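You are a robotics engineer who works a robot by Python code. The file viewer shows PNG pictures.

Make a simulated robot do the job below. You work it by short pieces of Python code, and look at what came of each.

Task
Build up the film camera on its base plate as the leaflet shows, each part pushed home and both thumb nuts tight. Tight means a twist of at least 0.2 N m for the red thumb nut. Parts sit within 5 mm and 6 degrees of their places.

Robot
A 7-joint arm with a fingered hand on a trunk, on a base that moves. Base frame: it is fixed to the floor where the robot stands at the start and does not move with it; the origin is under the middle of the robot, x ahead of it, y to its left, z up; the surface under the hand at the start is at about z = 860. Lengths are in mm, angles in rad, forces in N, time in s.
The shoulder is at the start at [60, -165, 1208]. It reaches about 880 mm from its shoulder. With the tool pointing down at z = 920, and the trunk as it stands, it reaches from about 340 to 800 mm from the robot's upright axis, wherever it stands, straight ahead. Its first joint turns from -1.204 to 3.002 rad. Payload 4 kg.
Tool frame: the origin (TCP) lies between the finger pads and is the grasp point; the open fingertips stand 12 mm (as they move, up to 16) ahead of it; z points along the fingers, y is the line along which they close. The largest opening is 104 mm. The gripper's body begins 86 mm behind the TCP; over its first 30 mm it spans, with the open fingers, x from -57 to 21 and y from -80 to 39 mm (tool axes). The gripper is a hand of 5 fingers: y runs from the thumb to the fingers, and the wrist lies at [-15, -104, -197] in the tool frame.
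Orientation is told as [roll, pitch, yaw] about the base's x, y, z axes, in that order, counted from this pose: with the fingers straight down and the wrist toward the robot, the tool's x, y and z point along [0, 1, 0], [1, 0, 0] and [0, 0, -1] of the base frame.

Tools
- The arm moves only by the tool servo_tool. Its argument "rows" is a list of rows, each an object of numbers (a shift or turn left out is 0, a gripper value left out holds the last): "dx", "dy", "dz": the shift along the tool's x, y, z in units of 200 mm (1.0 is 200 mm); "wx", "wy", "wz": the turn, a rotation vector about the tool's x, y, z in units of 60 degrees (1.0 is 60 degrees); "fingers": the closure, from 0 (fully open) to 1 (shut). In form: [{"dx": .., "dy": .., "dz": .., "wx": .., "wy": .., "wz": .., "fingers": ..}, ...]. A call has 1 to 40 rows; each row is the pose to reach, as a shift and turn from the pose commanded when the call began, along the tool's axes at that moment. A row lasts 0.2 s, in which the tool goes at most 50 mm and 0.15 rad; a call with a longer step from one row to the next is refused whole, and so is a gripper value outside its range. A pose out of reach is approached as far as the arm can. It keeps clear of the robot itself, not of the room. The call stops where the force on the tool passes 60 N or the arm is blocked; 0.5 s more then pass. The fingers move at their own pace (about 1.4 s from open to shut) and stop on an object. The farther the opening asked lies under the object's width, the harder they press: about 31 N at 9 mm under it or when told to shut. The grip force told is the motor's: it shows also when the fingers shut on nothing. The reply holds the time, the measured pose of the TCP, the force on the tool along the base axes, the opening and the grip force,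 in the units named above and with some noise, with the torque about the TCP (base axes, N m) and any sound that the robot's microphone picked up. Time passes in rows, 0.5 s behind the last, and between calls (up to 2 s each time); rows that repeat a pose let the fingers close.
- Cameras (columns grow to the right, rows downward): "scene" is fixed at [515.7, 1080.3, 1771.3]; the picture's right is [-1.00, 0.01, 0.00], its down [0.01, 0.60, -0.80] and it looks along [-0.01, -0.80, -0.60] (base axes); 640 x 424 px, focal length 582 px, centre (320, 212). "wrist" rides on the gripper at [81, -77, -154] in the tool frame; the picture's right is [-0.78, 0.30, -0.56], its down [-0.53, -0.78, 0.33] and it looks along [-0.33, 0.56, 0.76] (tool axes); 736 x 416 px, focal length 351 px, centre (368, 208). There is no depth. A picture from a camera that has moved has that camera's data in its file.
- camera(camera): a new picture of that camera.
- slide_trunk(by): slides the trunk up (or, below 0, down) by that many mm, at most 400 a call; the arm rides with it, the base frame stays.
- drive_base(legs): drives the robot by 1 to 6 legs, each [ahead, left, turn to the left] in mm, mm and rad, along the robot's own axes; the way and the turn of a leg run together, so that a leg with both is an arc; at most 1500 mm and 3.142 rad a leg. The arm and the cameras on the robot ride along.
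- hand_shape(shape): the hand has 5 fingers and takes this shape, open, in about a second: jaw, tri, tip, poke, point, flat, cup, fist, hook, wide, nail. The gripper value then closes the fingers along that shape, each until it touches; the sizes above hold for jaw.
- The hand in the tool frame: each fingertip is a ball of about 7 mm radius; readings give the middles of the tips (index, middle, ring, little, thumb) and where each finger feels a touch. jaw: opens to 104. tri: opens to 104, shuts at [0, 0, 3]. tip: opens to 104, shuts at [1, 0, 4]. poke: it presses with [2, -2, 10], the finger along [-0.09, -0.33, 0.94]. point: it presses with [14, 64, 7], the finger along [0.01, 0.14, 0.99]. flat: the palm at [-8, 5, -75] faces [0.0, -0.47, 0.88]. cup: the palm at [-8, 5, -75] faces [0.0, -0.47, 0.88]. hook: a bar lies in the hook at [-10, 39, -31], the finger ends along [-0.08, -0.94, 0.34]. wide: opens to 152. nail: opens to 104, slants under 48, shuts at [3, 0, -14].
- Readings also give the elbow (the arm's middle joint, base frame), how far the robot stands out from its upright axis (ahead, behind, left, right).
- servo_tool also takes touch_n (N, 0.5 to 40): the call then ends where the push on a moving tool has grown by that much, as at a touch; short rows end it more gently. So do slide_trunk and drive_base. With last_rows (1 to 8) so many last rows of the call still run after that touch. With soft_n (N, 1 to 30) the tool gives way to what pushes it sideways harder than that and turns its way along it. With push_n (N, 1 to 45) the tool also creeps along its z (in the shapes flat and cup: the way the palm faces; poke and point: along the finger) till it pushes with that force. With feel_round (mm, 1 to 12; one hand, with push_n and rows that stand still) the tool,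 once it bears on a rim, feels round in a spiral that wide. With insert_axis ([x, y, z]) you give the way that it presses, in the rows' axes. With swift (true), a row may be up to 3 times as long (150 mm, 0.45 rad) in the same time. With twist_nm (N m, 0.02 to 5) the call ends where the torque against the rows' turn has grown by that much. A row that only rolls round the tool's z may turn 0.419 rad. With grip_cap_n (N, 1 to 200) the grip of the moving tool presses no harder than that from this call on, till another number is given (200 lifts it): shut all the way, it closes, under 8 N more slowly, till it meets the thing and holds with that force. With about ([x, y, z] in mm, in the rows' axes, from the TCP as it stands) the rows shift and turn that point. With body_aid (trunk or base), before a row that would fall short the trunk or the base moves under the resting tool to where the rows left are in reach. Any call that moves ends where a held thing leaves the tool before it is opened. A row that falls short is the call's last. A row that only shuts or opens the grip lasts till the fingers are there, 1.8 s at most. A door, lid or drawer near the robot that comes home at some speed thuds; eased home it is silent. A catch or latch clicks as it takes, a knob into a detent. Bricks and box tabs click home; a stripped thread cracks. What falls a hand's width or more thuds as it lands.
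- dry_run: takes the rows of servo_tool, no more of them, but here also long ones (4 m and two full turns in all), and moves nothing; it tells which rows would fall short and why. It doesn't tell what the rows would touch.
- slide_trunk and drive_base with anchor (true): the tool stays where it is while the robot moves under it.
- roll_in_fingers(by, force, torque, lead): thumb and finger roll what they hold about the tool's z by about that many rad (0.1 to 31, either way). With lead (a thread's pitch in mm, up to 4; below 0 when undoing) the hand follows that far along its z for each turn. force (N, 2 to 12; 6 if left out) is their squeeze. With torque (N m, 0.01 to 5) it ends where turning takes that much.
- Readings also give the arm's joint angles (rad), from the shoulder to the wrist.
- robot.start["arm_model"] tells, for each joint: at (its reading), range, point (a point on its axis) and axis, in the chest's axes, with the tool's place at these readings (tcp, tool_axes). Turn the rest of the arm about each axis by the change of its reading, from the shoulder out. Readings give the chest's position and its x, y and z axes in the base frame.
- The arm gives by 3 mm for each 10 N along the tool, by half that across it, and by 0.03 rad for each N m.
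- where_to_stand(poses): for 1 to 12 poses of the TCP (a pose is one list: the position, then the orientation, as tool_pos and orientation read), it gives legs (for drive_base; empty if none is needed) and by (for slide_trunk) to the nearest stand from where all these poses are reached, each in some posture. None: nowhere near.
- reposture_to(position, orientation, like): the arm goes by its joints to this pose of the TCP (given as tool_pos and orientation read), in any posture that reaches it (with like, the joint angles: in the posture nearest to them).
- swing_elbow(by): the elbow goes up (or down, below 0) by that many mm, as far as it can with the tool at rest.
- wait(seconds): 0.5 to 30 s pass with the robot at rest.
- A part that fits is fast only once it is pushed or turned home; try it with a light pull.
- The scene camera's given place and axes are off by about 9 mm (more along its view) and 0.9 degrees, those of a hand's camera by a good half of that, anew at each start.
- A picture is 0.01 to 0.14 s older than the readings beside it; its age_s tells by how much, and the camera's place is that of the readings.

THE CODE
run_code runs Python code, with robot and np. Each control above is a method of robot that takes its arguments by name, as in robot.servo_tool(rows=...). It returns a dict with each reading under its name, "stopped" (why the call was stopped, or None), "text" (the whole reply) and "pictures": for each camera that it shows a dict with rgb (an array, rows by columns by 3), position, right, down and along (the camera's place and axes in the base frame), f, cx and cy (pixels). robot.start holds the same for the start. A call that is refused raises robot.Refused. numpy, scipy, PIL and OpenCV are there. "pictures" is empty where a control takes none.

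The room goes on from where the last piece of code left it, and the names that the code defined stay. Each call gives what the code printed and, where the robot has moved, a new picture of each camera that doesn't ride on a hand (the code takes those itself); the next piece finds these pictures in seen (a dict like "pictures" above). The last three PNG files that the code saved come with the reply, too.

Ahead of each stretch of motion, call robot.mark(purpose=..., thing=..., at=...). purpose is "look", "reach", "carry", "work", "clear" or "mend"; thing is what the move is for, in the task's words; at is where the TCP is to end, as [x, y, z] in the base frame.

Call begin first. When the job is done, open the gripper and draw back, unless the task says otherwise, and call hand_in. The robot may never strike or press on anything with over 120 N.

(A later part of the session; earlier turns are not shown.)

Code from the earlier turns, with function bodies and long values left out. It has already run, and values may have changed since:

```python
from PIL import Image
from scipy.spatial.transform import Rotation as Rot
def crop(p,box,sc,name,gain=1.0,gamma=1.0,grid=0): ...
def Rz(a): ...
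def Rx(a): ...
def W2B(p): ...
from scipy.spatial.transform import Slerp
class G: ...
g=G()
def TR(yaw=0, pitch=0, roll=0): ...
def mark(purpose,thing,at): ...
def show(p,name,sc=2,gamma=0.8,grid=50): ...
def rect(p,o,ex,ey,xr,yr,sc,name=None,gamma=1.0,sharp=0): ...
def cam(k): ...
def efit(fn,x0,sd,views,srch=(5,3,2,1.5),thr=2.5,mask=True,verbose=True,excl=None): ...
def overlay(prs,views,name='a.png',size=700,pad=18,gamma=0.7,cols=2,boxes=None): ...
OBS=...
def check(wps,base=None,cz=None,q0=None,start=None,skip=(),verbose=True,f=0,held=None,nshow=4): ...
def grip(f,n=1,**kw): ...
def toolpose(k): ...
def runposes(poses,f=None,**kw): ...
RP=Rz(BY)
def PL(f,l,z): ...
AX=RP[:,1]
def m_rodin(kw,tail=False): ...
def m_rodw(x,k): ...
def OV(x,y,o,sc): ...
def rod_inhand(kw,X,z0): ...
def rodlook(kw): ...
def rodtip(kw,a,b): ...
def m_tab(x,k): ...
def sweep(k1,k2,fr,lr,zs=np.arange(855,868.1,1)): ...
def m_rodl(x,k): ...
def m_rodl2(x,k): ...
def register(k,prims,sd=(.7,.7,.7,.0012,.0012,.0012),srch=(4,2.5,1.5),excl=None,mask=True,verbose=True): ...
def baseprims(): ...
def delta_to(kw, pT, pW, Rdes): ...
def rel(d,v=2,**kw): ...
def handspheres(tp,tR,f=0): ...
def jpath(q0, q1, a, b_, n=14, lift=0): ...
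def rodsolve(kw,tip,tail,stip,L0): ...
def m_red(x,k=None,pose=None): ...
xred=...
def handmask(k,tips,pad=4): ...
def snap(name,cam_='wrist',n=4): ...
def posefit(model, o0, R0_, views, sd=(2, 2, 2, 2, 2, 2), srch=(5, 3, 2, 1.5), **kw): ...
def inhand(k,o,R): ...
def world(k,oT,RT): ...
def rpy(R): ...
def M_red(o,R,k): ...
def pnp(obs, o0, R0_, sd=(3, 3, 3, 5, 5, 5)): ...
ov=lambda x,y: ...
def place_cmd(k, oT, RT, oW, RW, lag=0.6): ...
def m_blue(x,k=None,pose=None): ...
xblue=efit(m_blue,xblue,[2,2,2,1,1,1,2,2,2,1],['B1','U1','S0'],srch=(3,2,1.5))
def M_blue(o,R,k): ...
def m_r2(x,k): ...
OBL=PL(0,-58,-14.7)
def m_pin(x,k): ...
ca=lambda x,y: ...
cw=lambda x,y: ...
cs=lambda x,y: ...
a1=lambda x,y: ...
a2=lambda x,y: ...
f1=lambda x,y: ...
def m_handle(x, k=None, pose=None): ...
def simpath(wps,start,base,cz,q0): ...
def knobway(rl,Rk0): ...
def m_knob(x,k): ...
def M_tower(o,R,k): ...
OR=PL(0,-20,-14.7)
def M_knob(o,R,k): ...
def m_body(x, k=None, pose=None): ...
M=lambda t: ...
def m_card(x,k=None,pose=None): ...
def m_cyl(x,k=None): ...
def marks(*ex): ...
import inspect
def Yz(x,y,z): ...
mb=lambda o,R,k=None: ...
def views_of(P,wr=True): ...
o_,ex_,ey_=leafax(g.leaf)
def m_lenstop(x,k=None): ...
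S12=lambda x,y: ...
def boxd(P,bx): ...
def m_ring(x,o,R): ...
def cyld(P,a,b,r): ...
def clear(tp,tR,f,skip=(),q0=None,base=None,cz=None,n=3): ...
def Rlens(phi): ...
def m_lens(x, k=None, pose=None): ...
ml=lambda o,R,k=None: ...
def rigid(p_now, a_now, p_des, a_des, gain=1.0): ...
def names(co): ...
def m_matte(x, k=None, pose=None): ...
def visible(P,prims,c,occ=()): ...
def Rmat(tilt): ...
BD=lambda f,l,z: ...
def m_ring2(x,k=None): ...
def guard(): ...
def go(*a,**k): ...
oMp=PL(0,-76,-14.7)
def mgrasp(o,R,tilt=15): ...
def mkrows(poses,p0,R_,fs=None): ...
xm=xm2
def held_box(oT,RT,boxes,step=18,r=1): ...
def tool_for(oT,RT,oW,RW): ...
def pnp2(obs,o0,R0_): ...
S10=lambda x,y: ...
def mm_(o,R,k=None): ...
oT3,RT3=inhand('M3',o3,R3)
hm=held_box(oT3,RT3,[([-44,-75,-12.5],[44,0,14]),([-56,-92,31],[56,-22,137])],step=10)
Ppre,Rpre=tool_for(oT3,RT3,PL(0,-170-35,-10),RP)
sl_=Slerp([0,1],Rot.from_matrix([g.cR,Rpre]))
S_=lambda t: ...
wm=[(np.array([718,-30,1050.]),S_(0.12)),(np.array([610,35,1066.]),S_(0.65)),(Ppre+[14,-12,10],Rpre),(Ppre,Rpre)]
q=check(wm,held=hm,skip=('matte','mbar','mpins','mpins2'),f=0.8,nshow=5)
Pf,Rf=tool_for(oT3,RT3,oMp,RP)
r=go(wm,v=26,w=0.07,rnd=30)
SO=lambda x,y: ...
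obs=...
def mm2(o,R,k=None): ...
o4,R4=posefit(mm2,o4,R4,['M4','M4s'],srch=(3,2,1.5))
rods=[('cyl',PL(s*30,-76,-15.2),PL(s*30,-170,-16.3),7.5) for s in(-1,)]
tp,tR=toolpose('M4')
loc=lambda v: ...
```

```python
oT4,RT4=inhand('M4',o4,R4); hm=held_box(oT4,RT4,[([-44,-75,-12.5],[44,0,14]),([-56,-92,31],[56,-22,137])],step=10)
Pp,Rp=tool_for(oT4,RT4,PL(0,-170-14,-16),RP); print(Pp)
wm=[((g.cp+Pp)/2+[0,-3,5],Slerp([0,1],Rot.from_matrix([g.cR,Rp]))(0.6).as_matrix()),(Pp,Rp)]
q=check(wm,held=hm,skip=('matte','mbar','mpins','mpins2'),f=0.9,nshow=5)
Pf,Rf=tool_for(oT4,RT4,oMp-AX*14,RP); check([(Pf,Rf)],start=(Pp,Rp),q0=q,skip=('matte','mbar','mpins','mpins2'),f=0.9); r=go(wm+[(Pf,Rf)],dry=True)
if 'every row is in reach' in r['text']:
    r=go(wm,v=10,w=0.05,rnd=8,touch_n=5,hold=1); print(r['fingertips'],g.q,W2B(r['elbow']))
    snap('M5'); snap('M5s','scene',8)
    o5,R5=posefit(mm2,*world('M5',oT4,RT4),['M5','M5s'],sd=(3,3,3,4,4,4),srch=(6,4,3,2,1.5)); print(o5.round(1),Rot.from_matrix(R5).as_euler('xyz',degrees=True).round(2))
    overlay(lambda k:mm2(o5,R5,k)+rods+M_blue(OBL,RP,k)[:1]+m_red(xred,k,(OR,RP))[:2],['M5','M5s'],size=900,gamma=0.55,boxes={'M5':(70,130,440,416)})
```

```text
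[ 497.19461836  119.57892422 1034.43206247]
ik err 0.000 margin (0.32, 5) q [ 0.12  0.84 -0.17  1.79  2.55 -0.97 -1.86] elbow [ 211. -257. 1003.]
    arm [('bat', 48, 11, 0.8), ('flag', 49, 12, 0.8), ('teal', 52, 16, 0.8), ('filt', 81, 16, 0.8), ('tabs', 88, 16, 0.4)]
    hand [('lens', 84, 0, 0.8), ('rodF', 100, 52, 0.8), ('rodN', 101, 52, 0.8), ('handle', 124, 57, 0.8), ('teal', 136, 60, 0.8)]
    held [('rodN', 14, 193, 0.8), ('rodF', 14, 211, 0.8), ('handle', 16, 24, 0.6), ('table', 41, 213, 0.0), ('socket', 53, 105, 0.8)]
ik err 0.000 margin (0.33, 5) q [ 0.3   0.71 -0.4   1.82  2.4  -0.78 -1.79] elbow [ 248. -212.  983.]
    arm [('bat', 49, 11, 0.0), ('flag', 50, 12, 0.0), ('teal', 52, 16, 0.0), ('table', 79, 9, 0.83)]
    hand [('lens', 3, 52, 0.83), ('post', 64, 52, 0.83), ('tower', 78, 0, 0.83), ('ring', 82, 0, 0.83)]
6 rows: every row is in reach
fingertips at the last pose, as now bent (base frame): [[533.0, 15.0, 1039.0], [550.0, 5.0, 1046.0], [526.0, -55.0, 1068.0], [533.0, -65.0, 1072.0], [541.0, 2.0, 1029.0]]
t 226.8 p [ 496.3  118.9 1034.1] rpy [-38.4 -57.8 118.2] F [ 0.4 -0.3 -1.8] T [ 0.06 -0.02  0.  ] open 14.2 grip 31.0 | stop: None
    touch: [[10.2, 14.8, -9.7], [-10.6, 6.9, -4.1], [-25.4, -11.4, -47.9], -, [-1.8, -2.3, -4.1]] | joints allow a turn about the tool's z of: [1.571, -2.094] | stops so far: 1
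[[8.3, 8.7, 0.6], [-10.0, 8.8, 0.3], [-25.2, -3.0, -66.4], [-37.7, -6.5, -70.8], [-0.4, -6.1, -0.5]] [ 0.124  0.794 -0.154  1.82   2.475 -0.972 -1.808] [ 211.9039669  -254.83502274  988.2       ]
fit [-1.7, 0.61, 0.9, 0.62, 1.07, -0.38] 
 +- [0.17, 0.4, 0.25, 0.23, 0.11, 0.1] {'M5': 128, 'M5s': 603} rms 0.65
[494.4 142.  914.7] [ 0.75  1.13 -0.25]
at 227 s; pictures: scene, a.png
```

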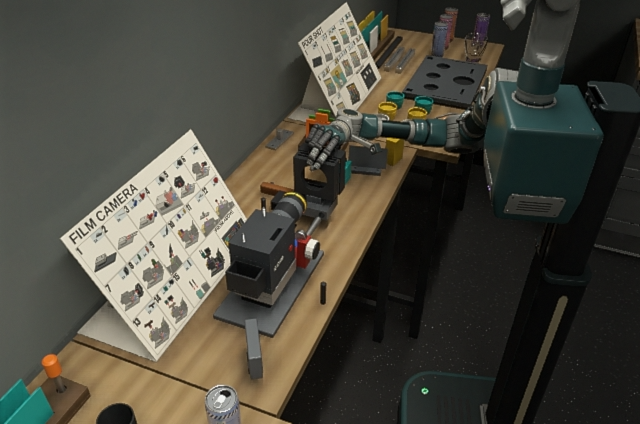

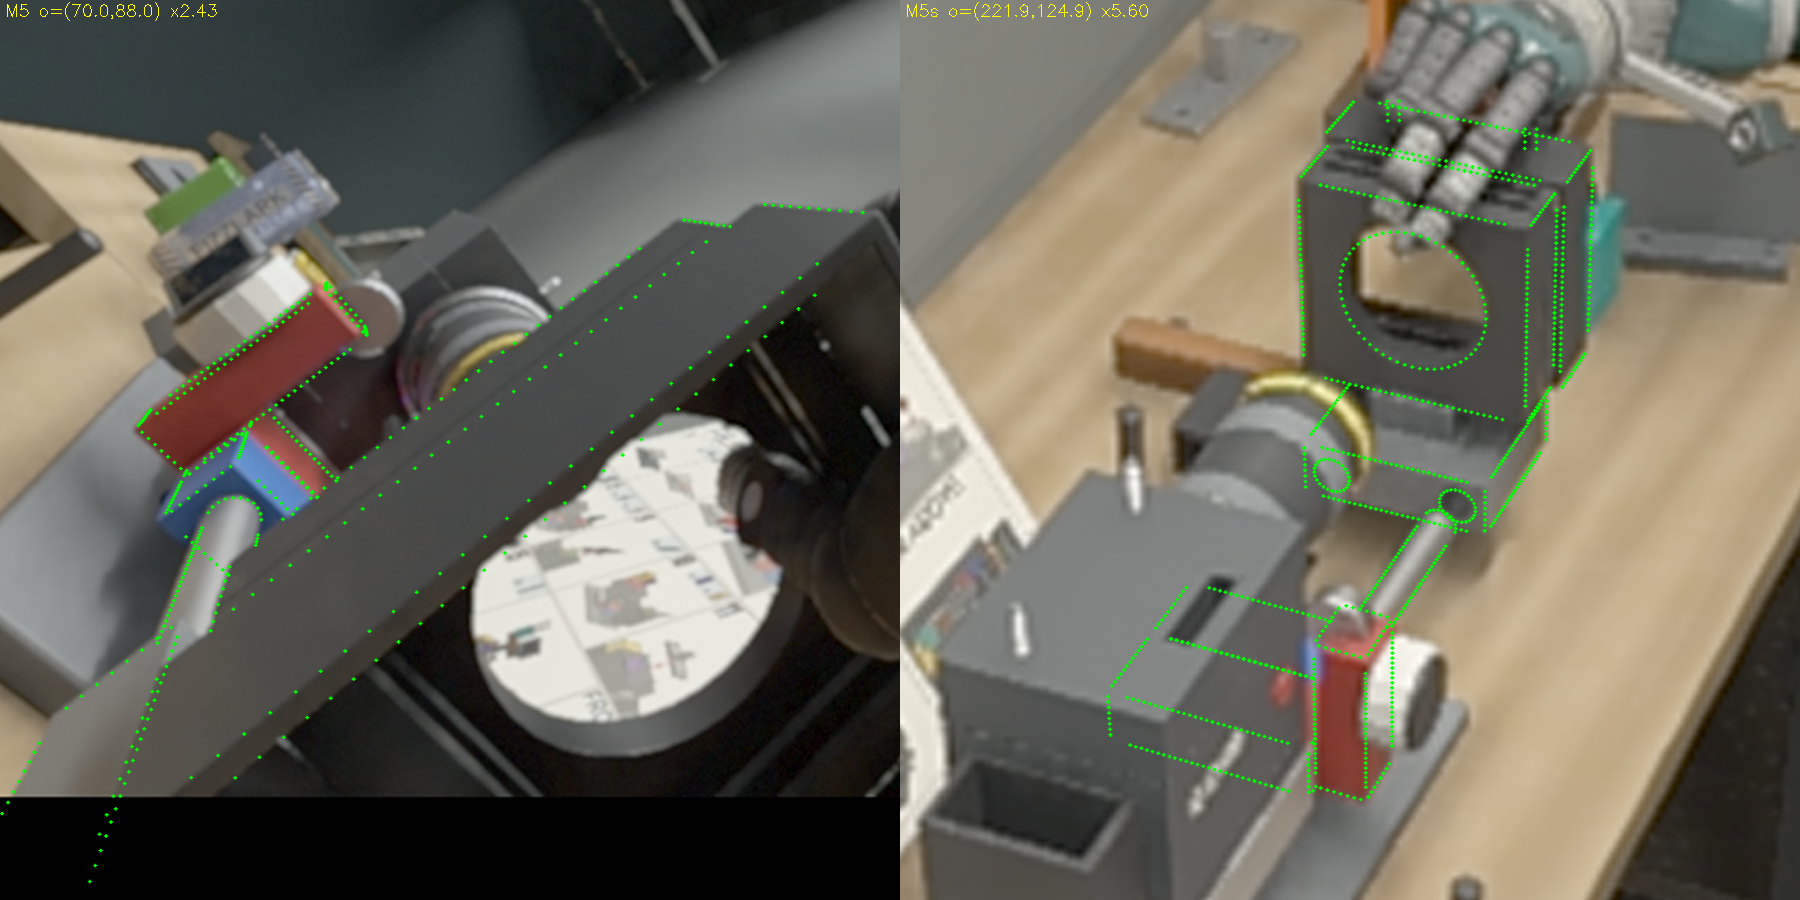

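```python
ref5=rods+m_red(xred,'M5',(OR,RP))[:2]+[('line',BD(-45,-60,0),BD(45,-60,0)),('line',BD(-45,-60,0),BD(-45,-60,-50)),('line',BD(-45,-60,0),BD(-45,60,0))]
g.occ=mm2(o5,R5,'M5')[:3]; register('M5',ref5,sd=(1,1,1,.002,.002,.002),srch=(2.5,1.5)); g.occ=[]
o5,R5=posefit(mm2,o5+g.cal['view']['M5'][:3]*0.5,R5,['M5','M5s'],srch=(2.5,1.5)); print(o5.round(1),Rot.from_matrix(R5).as_euler('xyz',degrees=True).round(2))
xs_=efit(lambda x,k:[('sil',PL(-30+x[0],-100,-15.4+x[1]),PL(-30+x[0],-165,-16.2+x[1]),7.5)],[0,0],[2,2],['M5','M5s','M4s'],srch=(2,1.5))
overlay(lambda k:mm2(o5,R5,k)+ref5,['M5','M5s'],size=800,gamma=0.55,boxes={'M5':(70,250,230,416),'M5s':(270,185,340,255)})
```

```text
registered M5 [0.85 0.78 0.51] [-0.06  0.09 -0.18]
fit [-0.27, -0.75, -0.23, -0.39, 0.32, -0.15] 
 +- [0.18, 0.41, 0.24, 0.26, 0.12, 0.1] {'M5': 140, 'M5s': 600} rms 0.65
[494.5 141.7 914.7] [ 0.36  1.45 -0.41]
fit [-1.5, 2.26] 
 +- [1.19, 1.93] {'M5': 27, 'M5s': 38, 'M4s': 42} rms 0.82
at 227 s; pictures: a.png
```

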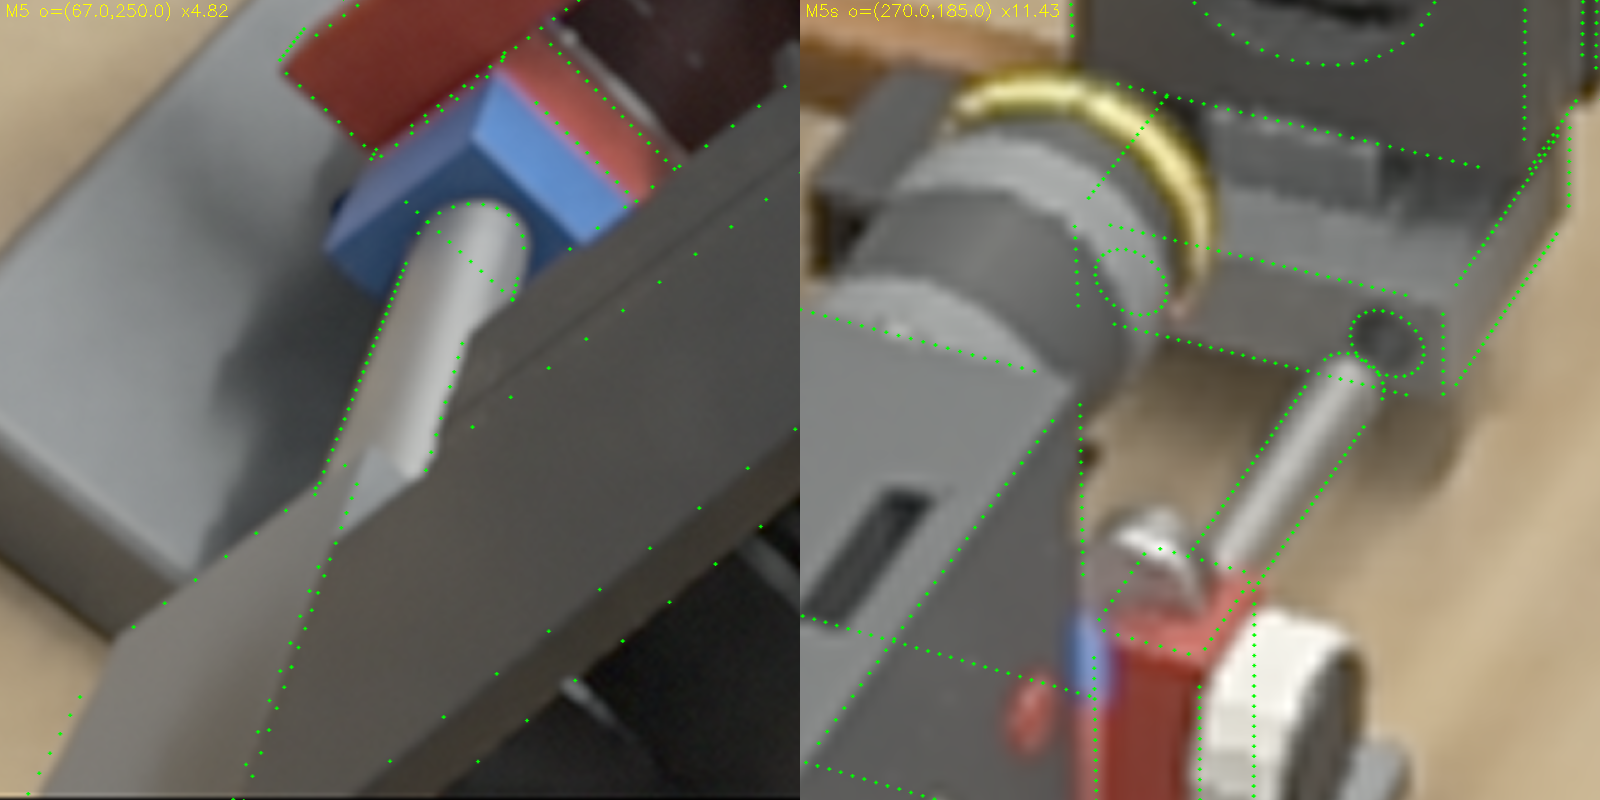

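```python
def rigid2(o,R,oD,RD,gain=1.0):
    Rc=Rot.from_rotvec(Rot.from_matrix(RD@R.T).as_rotvec()*gain).as_matrix()
    return np.array(oD,float)+Rc@(g.cp-o),Rc@g.cR
oT5,RT5=inhand('M5',o5,R5)
Pn,Rn=rigid2(o5,R5,[497.4,150,914.3],RP,0.9); print(Pn,g.cp)
mark('work','matte box',Pf)
r=go([(Pn,Rn),(Pn+AX*18,Rn)],v=3.5,w=0.02,rnd=2,ease=False,touch_n=4)
snap('M6'); snap('M6s','scene',8); g.cal['view']['M6']=g.cal['view']['M5'].copy()
o6,R6=posefit(mm2,*world('M6',oT5,RT5),['M6','M6s'],sd=(3,3,3,4,4,4),srch=(5,3,2,1.5)); print(o6.round(1),Rot.from_matrix(R6).as_euler('xyz',degrees=True).round(2),'rigid would be',world('M6',oT5,RT5)[0].round(1))
overlay(lambda k:mm2(o6,R6,k)+ref5,['M6','M6s'],size=800,gamma=0.55,boxes={'M6':(70,150,450,416),'M6s':(260,145,360,255)})
```

```text
[ 497.44622159  128.59027221 1034.18294908] [ 497.19461836  119.57892422 1034.43206247]
t 228.8 p [ 497.3  146.3 1033.6] rpy [-40.  -56.7 119.8] F [ 0.9 -0.2 -2.8] T [ 0.01 -0.03  0.02] open 13.9 grip 31.2 | stop: None
    touch: [[9.7, 15.2, -10.1], [-10.4, 7.5, -3.8], [-24.4, -12.1, -47.9], -, [-2.4, -2.9, -3.8]] | joints allow a turn about the tool's z of: [1.571, -2.269] | stops so far: 1
fit [0.04, -0.58, -0.24, 0.38, -0.13, -0.3] 
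 +- [0.18, 0.41, 0.26, 0.25, 0.13, 0.11] {'M6': 123, 'M6s': 597} rms 0.66
[497.2 167.1 913.4] [ 0.3   0.02 -0.65] rigid would be [497.1 167.6 913.6]
at 229 s; pictures: scene, a.png
```

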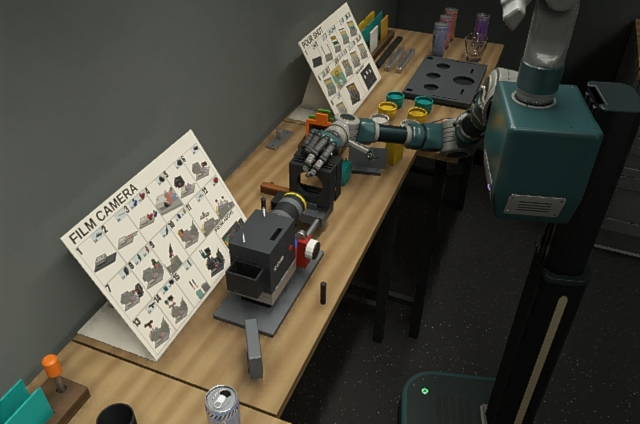

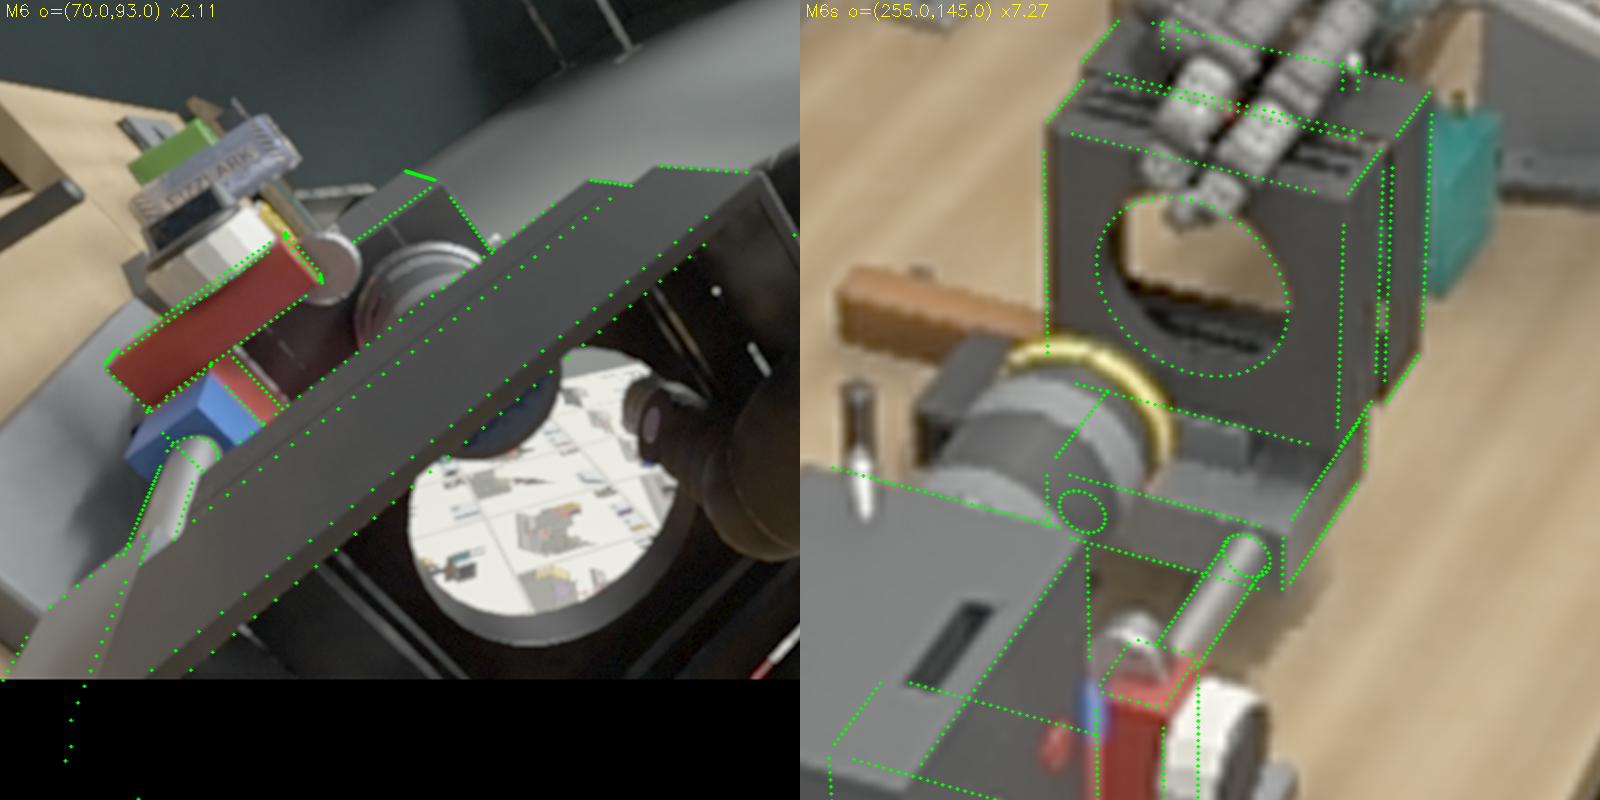

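```python
r=go([(g.cp+AX*66+[0,0,1.2],Rz(0.3)@g.cR)],v=5,ease=False,touch_n=6); print(r['fingertips'],g.q,W2B(r['elbow']))
snap('M7'); snap('M7s','scene',8); g.cal['view']['M7']=g.cal['view']['M5'].copy(); oT6,RT6=inhand('M6',o6,R6)
g.occ=[('box',PL(0,0,70),RP,[-20,-104,-20],[20,0,20])]
o7,R7=posefit(mm2,*world('M7',oT6,RT6),['M7','M7s'],sd=(3,3,3,4,4,4),srch=(4,3,2,1.5)); print(o7.round(1),Rot.from_matrix(R7).as_euler('xyz',degrees=True).round(2),'rigid would be',world('M7',oT6,RT6)[0].round(1)); g.occ=[]
overlay(lambda k:mm2(o7,R7,k)+ref5,['M7','M7s'],size=800,gamma=0.55,boxes={'M7':(70,150,450,416),'M7s':(245,165,345,275)})
```

```text
t 231.9 p [ 497.   213.1 1033.7] rpy [-39.8 -56.6 119.9] F [ 0.7 -0.8 -5.8] T [-0.03 -0.02  0.06] open 13.4 grip 31.0 | stop: None
    touch: [[7.7, 14.5, -10.4], [-9.3, 6.8, -3.6], [-24.9, -11.5, -47.6], -, [-3.2, -2.3, -4.4]] | joints allow a turn about the tool's z of: [1.571, -2.618] | stops so far: 1
[[7.0, 8.6, 1.0], [-8.6, 7.7, 0.8], [-26.3, -3.8, -65.8], [-37.7, -6.5, -70.8], [-0.8, -6.7, -0.2]] [ 0.293  0.67  -0.375  1.84   2.304 -0.799 -1.747] [ 248.23447383 -211.2245393   970.4       ]
fit [-0.46, -0.39, 0.11, -0.18, 0.51, -0.21] 
 +- [0.17, 0.38, 0.22, 0.24, 0.13, 0.1] {'M7': 143, 'M7s': 512} rms 0.68
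[496.6 233.1 914.9] [-0.06  0.54 -0.53] rigid would be [497.1 233.5 914.8]
at 232 s; pictures: scene, a.png
```

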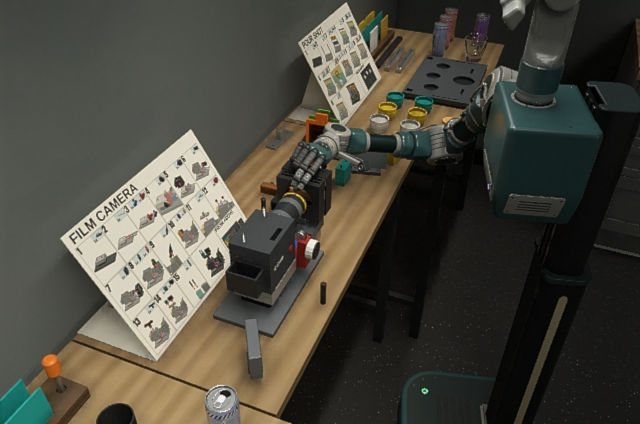

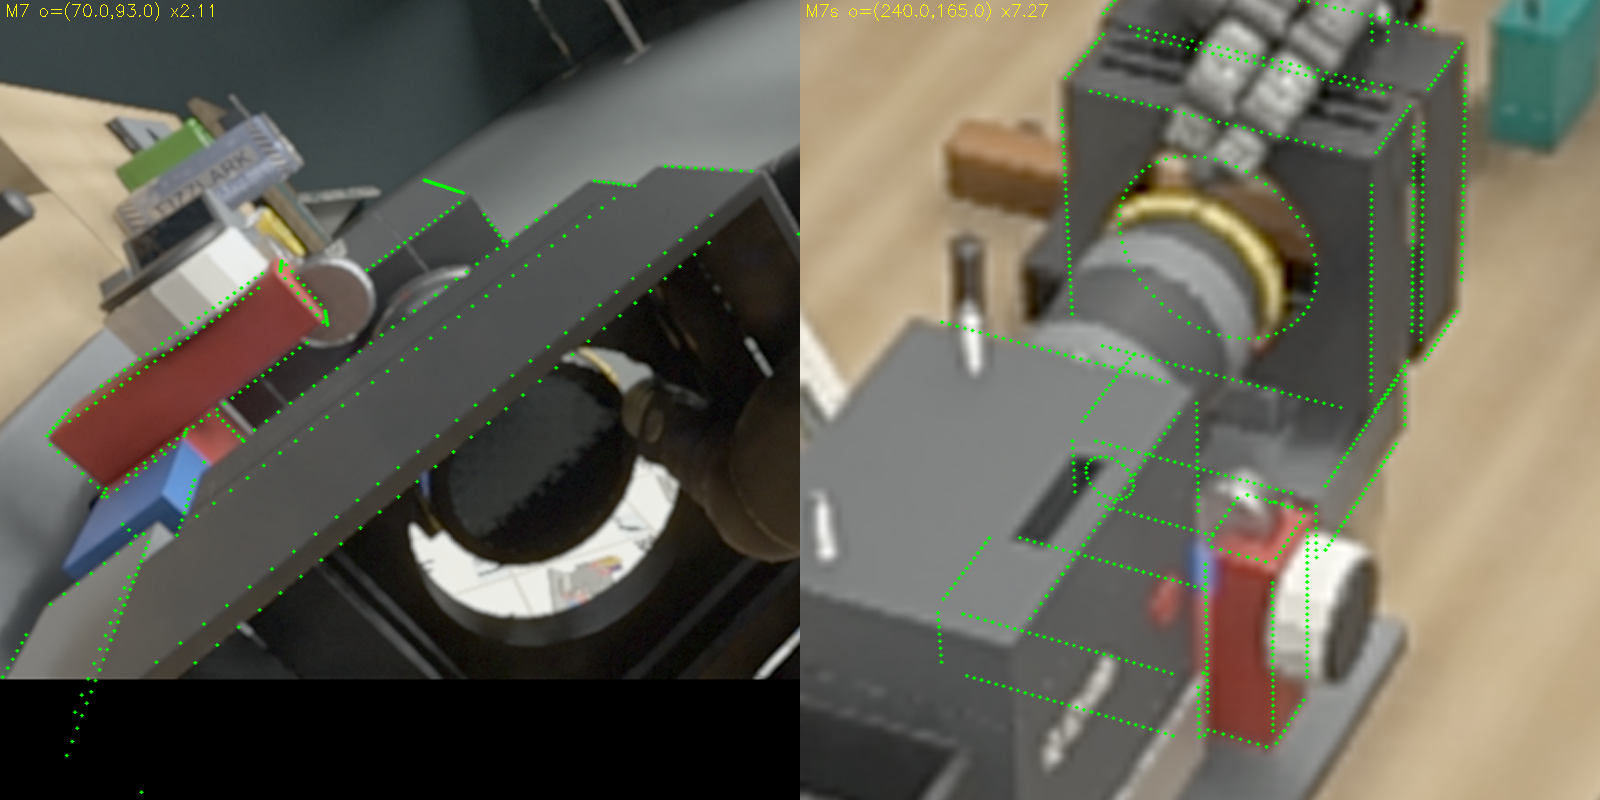

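```python
def setmatte(o):
    OBS['matte']=(o,RP,[-56,-92,31],[56,-22,137]); OBS['mbar']=(o,RP,[-44,-75,-12],[44,0,14]); OBS['mpins']=(o,RP,[-35,-81,136],[-29,-75,150]); OBS['mpins2']=(o,RP,[29,-81,136],[35,-75,150])
setmatte(o7)
Rp_=TR(90,4); edge=o7+RP@[0,-92,33]
Pp=edge+[0,-12,-6]-Rp_@[0,66,3.5]; print(edge,Pp)
sl_=Slerp([0,1],Rot.from_matrix([g.cR,Rp_])); S_=lambda t:sl_(t).as_matrix()
wb=[(g.cp-g.cR[:,2]*80,g.cR),(np.array([488,68,1045.]),S_(0.55)),(Pp+[0,-6,35],Rp_),(Pp,Rp_)]
q=check(wb[1:],start=wb[0],f=0,nshow=4); r=go(wb,dry=True)
if 'every row is in reach' in r['text']:
    mark('clear','matte box',wb[0][0])
    r=grip(0.0); print(r.get('touch'))
    r=go([wb[0]],v=5,ease=False,touch_n=3.5)
    snap('M8'); snap('M8s','scene',8)
    o8,R8=posefit(mm2,o7,RP,['M8','M8s'],srch=(4,3,2,1.5)); print(o8.round(1),Rot.from_matrix(R8).as_euler('xyz',degrees=True).round(2))
    overlay(lambda k:mm2(o8,R8,k),['M8','M8s'],size=800,gamma=0.55)
```

```text
[496.42275244 141.13822244 947.94647499] [496.42275244  63.05484746 940.8340219 ]
ik err 0.000 margin (0.4, 5) q [ 0.66  1.09 -0.72  1.87  1.71 -1.14 -0.8 ] elbow [ 288. -283. 1104.]
    arm [('bat', 68, 9, 0.0), ('flag', 76, 11, 0.0), ('matte', 85, 22, 0.0), ('mpins', 93, 22, 0.0)]
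    hand [('matte', 12, 13, 0.94), ('mpins', 15, 0, 0.29), ('mbar', 30, 13, 0.94), ('rodN', 31, 0, 0.94)]
14 rows: every row is in reach
fingertips at the last pose, as now bent (base frame): [[479.0, -122.0, 939.0], [494.0, -129.0, 939.0], [503.0, -151.0, 1005.0], [512.0, -158.0, 1010.0], [481.0, -139.0, 939.0]]
t 234.0 p [ 497.1  212.8 1033.9] rpy [-39.8 -56.8 119.8] F [ 0.5 -0.9 -1.3] T [ 0.06 -0.01 -0.01] open 102.1 grip 0.1 | stop: None
    mean force: [-0.2, -0.34, -1.91] | touch: [-, -, -, -, [7.4, -19.6, -70.5]] | joints allow a turn about the tool's z of: [1.571, -2.618] | stops so far: 1
[None, None, None, None, [7.4, -19.6, -70.5]]
t 237.8 p [ 477.1  142.2 1069.7] rpy [-39.7 -56.6 119.7] F [0.5 1.3 0.7] T [ 0.    0.02 -0.02] open 100.3 grip 0.1 | stop: None
    joints allow a turn about the tool's z of: [1.571, -2.443] | stops so far: 1
fit [-0.57, 1.96, -2.51, 0.48, 0.15, 0.28] 
 +- [0.17, 0.44, 0.28, 0.2, 0.12, 0.14] {'M8': 175, 'M8s': 577} rms 0.71
[496.  235.1 912.4] [0.48 0.15 0.18]
at 238 s; pictures: scene, a.png
```

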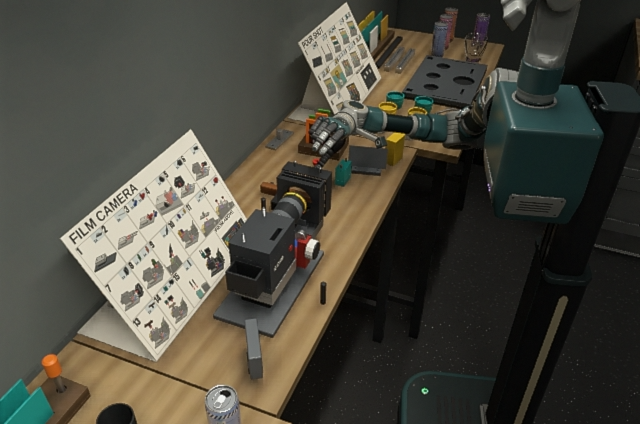

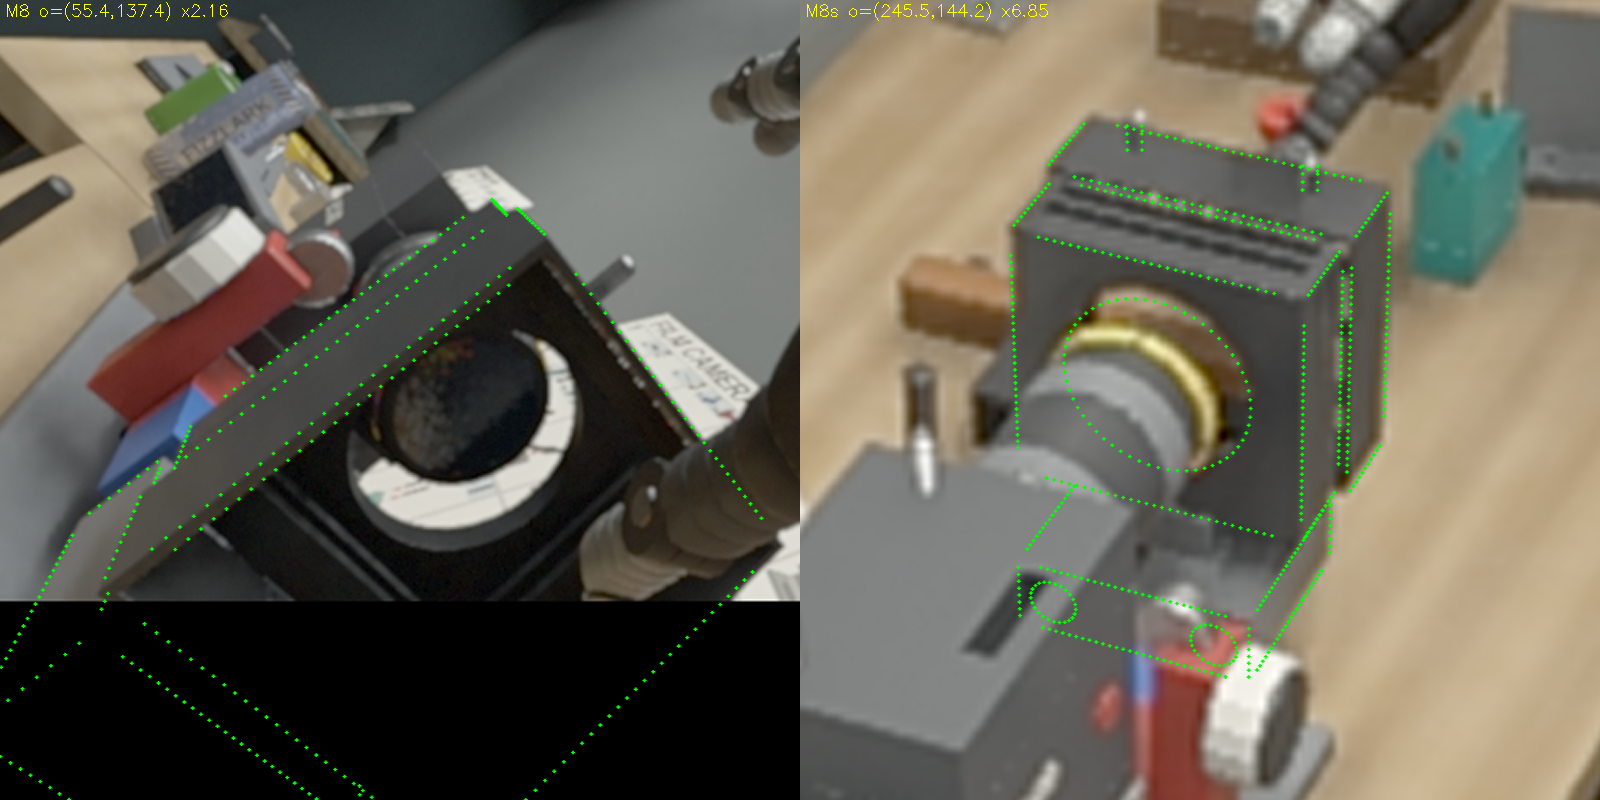

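```python
setmatte(o8); edge=o8+R8@[0,-92,33]; edge[0]=497.3
Pp=edge+[0,-9,-5]-Rp_@[0,66,3.5]; print(edge,Pp)
wb=[(np.array([488,68,1045.]),S_(0.55)),(Pp+[0,-6,35],Rp_),(Pp,Rp_)]
mark('work','matte box',Pp+[0,26,0])
r=go(wb,v=30,w=0.11,rnd=20)
r=go([(Pp+AX*36,Rp_)],v=4,ease=False,touch_n=10); print(r['fingertips'])
snap('M9'); snap('M9s','scene',8)
o9,R9=posefit(mm2,oMp+[-1,0,-2.5],R8,['M9','M9s'],srch=(5,3,2,1.5)); print(o9.round(1),Rot.from_matrix(R9).as_euler('xyz',degrees=True).round(2))
overlay(lambda k:mm2(o9,R9,k)+M_blue(OBL,RP,k)[:1],['M9','M9s'],size=800,gamma=0.55); show(cam('M9'),'b.png',2,gamma=0.6)
```

```text
[497.3        142.82861293 944.66732935] [497.3         67.74523795 938.55487626]
t 240.7 p [496.8  64.6 937. ] rpy [-0.2 -4.1 90.1] F [-0.4 -0.8 -1.5] T [ 0.01 -0.01  0.  ] open 100.3 grip 0.0 | stop: None
    joints allow a turn about the tool's z of: [3.142, -2.618] | stops so far: 1
t 243.2 p [498.7  93.9 939.6] rpy [-0.2 -4.2 90. ] F [-1.3 -9.9  2.4] T [ 0.1  -0.01  0.05] open 102.0 grip 0.1 | stop: stopped in row 9: the force on the tool changed by as much as was asked; the commanded pose now lies on the row's line, as far along as the tool got
    touch: [-, [-8.1, 64.9, -2.5], -, -, -] | joints allow a turn about the tool's z of: [2.967, -2.793] | stops so far: 1 | stopped in row 9: the force on the tool changed by as much as was asked; the commanded pose now lies on the row's line, as far along as the tool got
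[[9.0, 57.9, 3.2], [-9.1, 54.5, 5.0], [-24.7, -7.6, -54.5], [-35.7, -8.8, -60.9], [-0.2, -60.1, 2.3]]
fit [1.25, 0.46, -0.21, 0.16, -0.15, 0.31] 
 +- [0.23, 0.29, 0.17, 0.11, 0.09, 0.14] {'M9': 236, 'M9s': 544} rms 0.69
[497.7 249.9 912.7] [ 0.63 -0.    0.49]
at 243 s; pictures: scene, a.png, b.png
```

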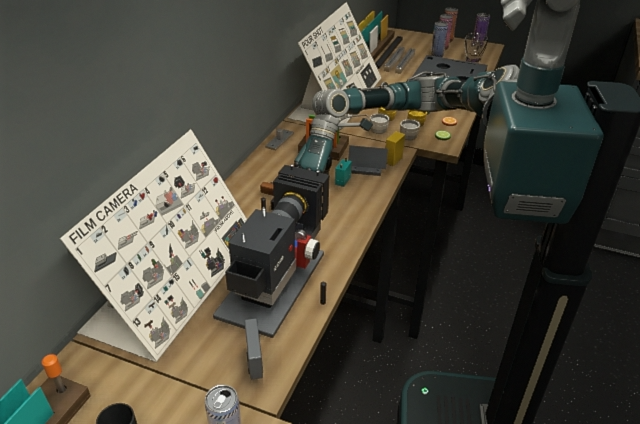

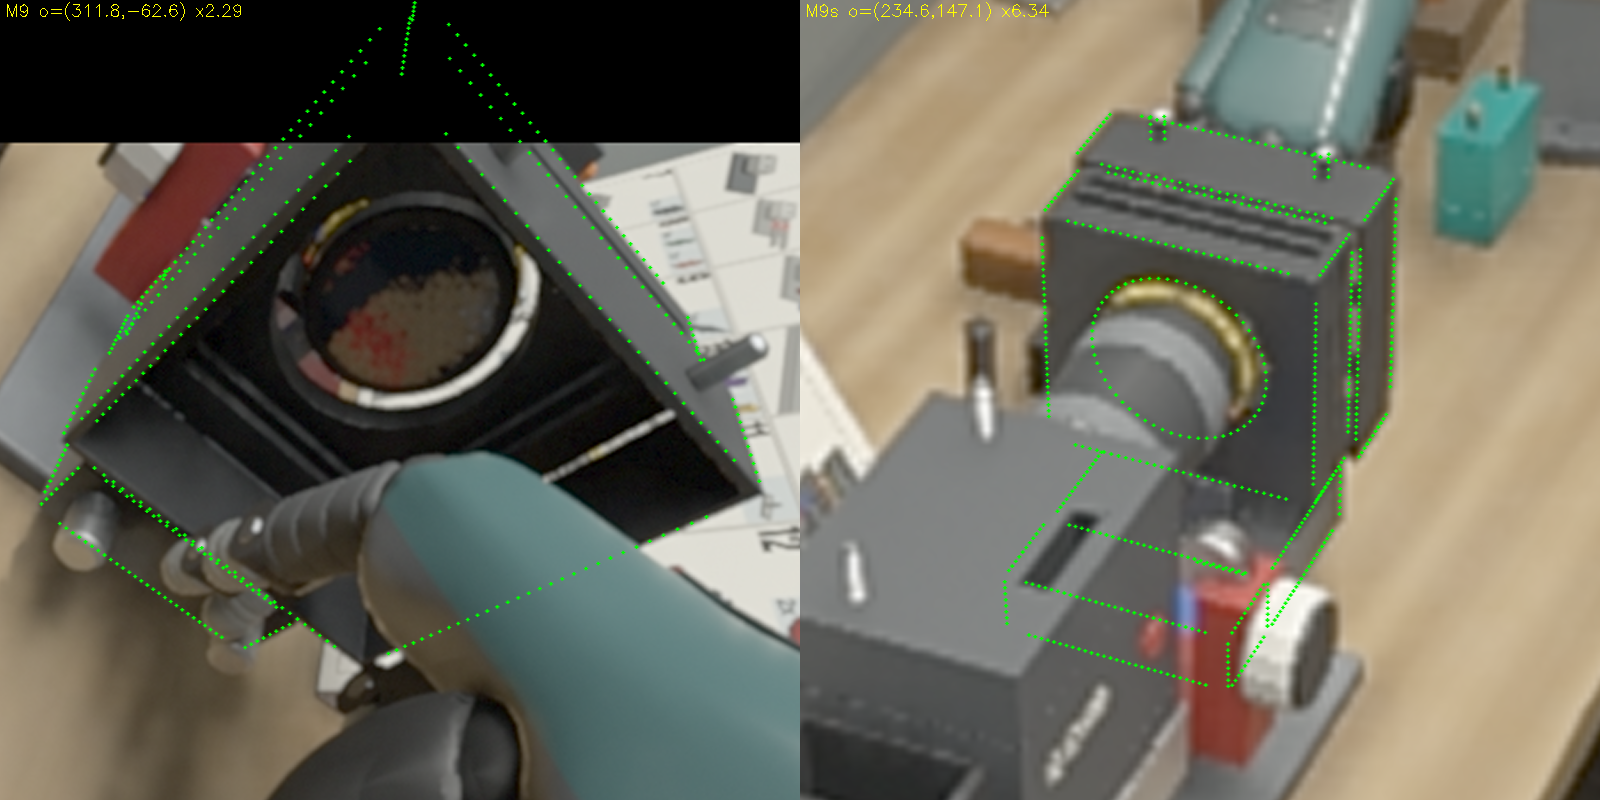

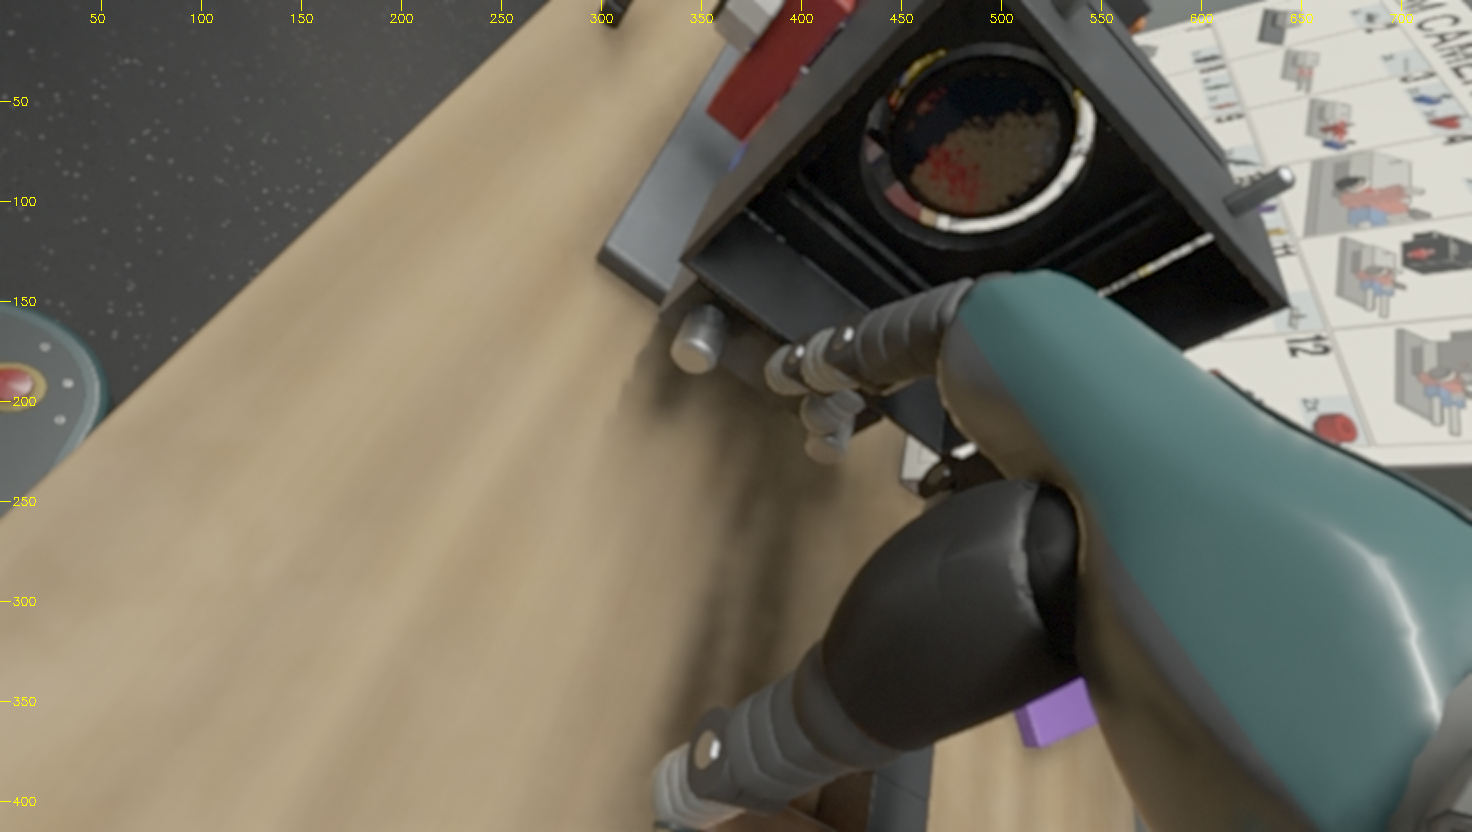

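```python
setmatte(o9); g.matte=(o9,R9)
print(views_of([612,-225,950]))
def m_filt(x,k=None,pose=None,cut=None):
    # origin: middle of the shoulder line; local y is across the sheet
    f,l,z,yaw,rx,w,t,tw,th,H=x; o=np.array([f,l,z]); R=Rz(yaw)@Rx(rx)
    if pose is not None: o,R=pose
    return [('box',o,R,[-w/2,-t/2,-H],[w/2,t/2,0]),('box',o,R,[-tw/2,-t/2,0],[tw/2,t/2,th])]
def m_rack(x): f,l,yaw,w,L,h=x; return [('box',np.array([f,l,860.]),Rz(yaw),[-w/2,-L/2,0],[w/2,L/2,h])]
def m_all(x,k=None):
    a=np.r_[x[0:5],x[10:14],100]; b=np.r_[x[5:10],x[10:14],100]
    return m_filt(a)+m_filt(b)+m_rack(x[14:20])
xf0=np.array([611,-214,966,5,0, 613,-239,966,5,0, 94,5,35,24, 613,-241,5,126,104,24.])
overlay(m_all(xf0),['N1','A1','W0','M1s'],size=750,gamma=0.7)
```

```text
[('W0', [233.0, 216.0], 337, ''), ('A1', [359.0, 240.0], 436, ''), ('R0', [424.0, 354.0], 484, 'hand'), ('R1', [396.0, 327.0], 271, 'hand'), ('R2', [394.0, 328.0], 271, 'hand'), ('R3', [521.0, 385.0], 401, 'hand'), ('R5', [721.0, 399.0], 559, 'hand'), ('R6', [670.0, 369.0], 571, 'hand'), ('R6b', [670.0, 369.0], 571, 'hand'), ('R7', [670.0, 368.0], 572, 'hand'), ('R9', [733.0, 387.0], 537, 'hand'), ('R14', [708.0, 355.0], 563, 'hand'), ('R15', [729.0, 380.0], 577, 'hand'), ('U2', [705.0, 333.0], 494, 'hand'), ('U3', [712.0, 331.0], 500, 'hand'), ('Y1', [548.0, 231.0], 463, 'hand'), ('Y2', [583.0, 218.0], 448, 'hand'), ('Y3', [558.0, 228.0], 458, 'hand'), ('Y4', [540.0, 247.0], 459, 'hand'), ('Y5', [669.0, 411.0], 771, 'hand'), ('Y6', [684.0, 413.0], 761, 'hand'), ('Y7', [686.0, 414.0], 761, 'hand'), ('N1', [156.0, 107.0], 233, ''), ('N2', [164.0, 49.0], 197, '')]
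at 243 s; pictures: a.png
```

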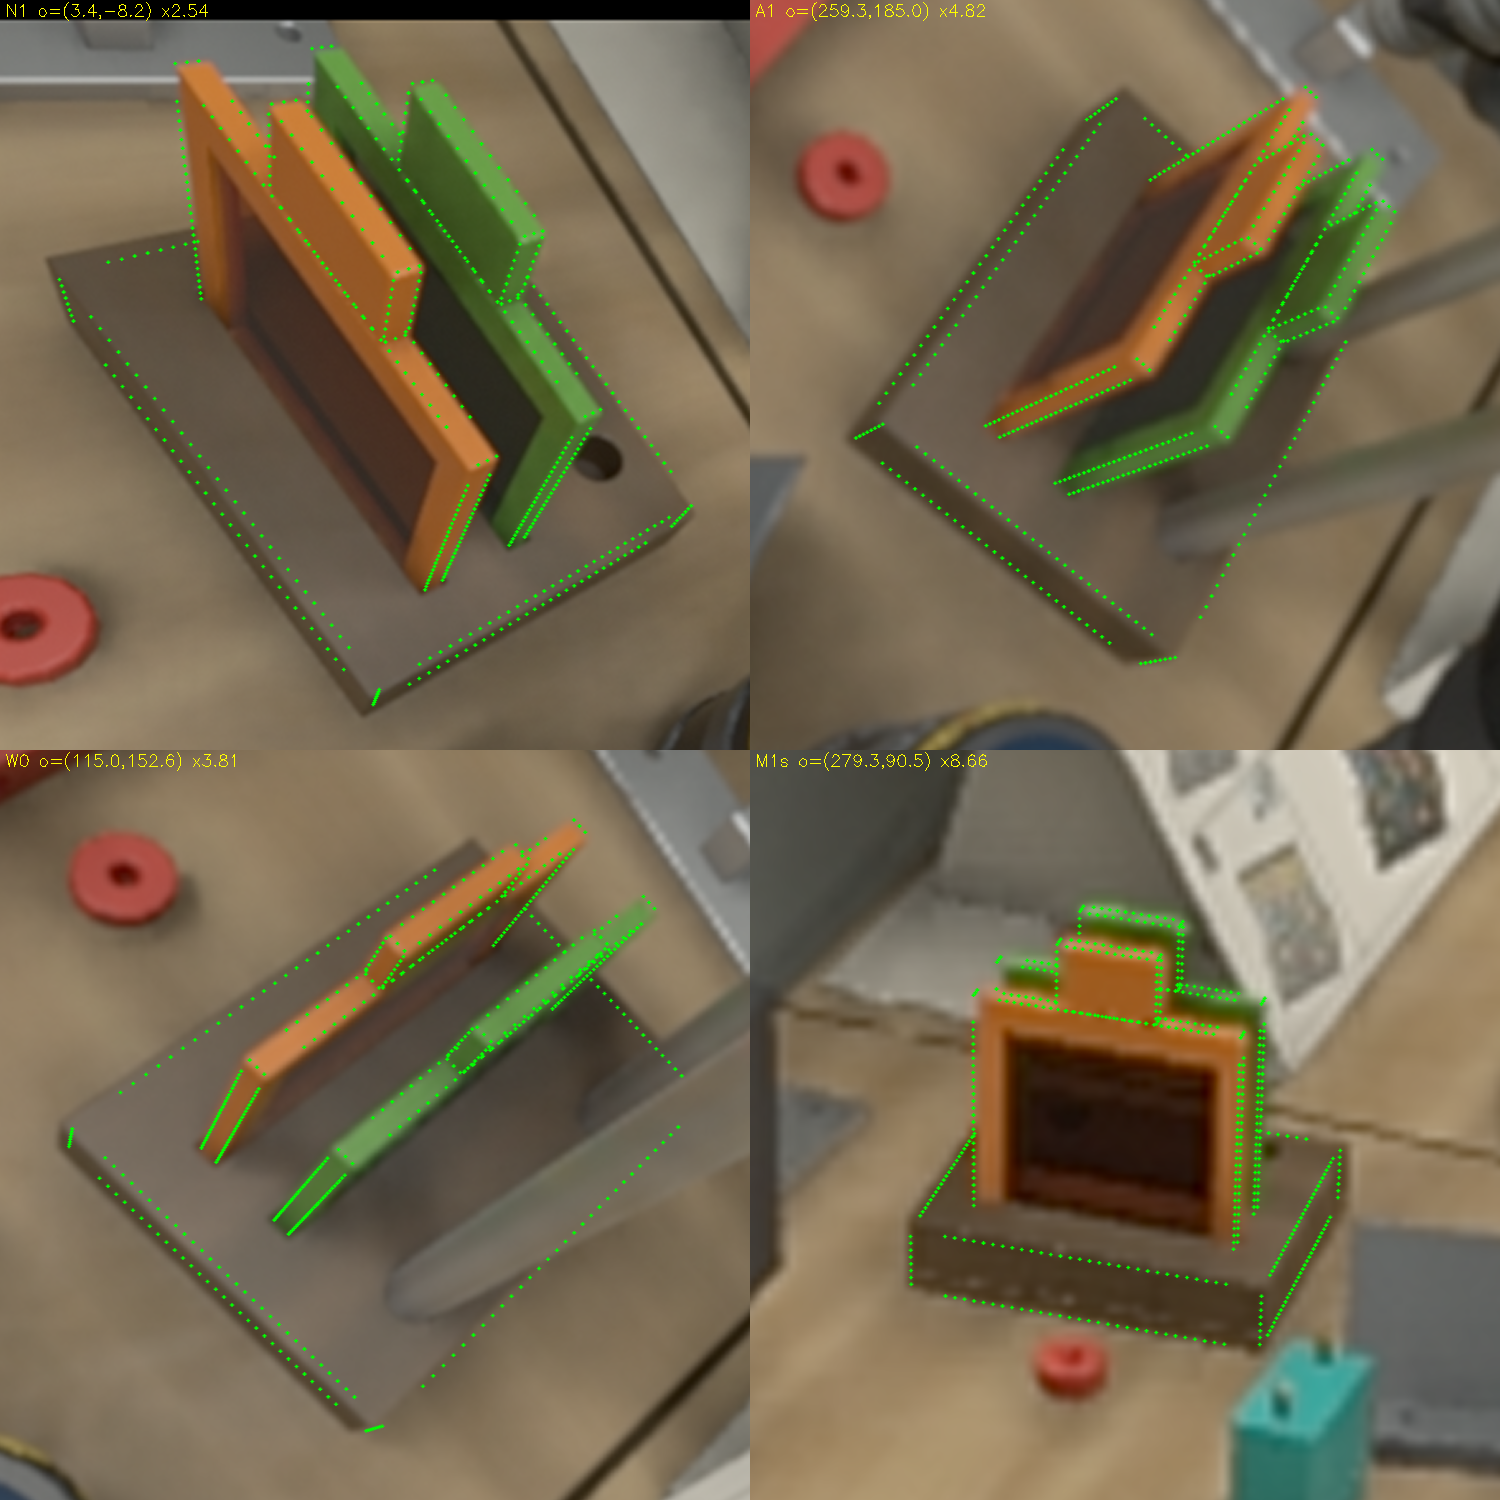

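```python
xf0[14:]=[613,-241,5.5,130,110,26]
xf=efit(m_all,xf0,[2,2,2,2,1.5]*2+[2,1,2,2, 3,3,2,4,4,2],['N1','A1','W0','N2','M1s'],srch=(3,2,1.5))
overlay(m_all(xf),['N1','A1'],size=750,gamma=0.7)
a=rect(cam('L3'),o_,ex_,ey_,(5,212),(88,180),8,gamma=0.7,sharp=1.0); Image.fromarray(a).save('b.png')
```

```text
fit [610.36, -214.32, 965.06, 4.37, -0.29, 612.55, -239.34, 964.62, 4.42, -0.07, 93.6, 6.13, 34.66, 24.32, 612.63, -241.78, 3.9, 130.29, 109.13, 26.65] 
 +- [0.15, 0.07, 0.2, 0.11, 0.11, 0.16, 0.09, 0.2, 0.15, 0.18, 0.28, 0.08, 0.27, 0.2, 0.19, 0.25, 0.09, 0.32, 0.49, 0.4] {'N1': 480, 'A1': 471, 'W0': 499, 'N2': 259, 'M1s': 492} rms 0.68
at 243 s; pictures: a.png, b.png
```

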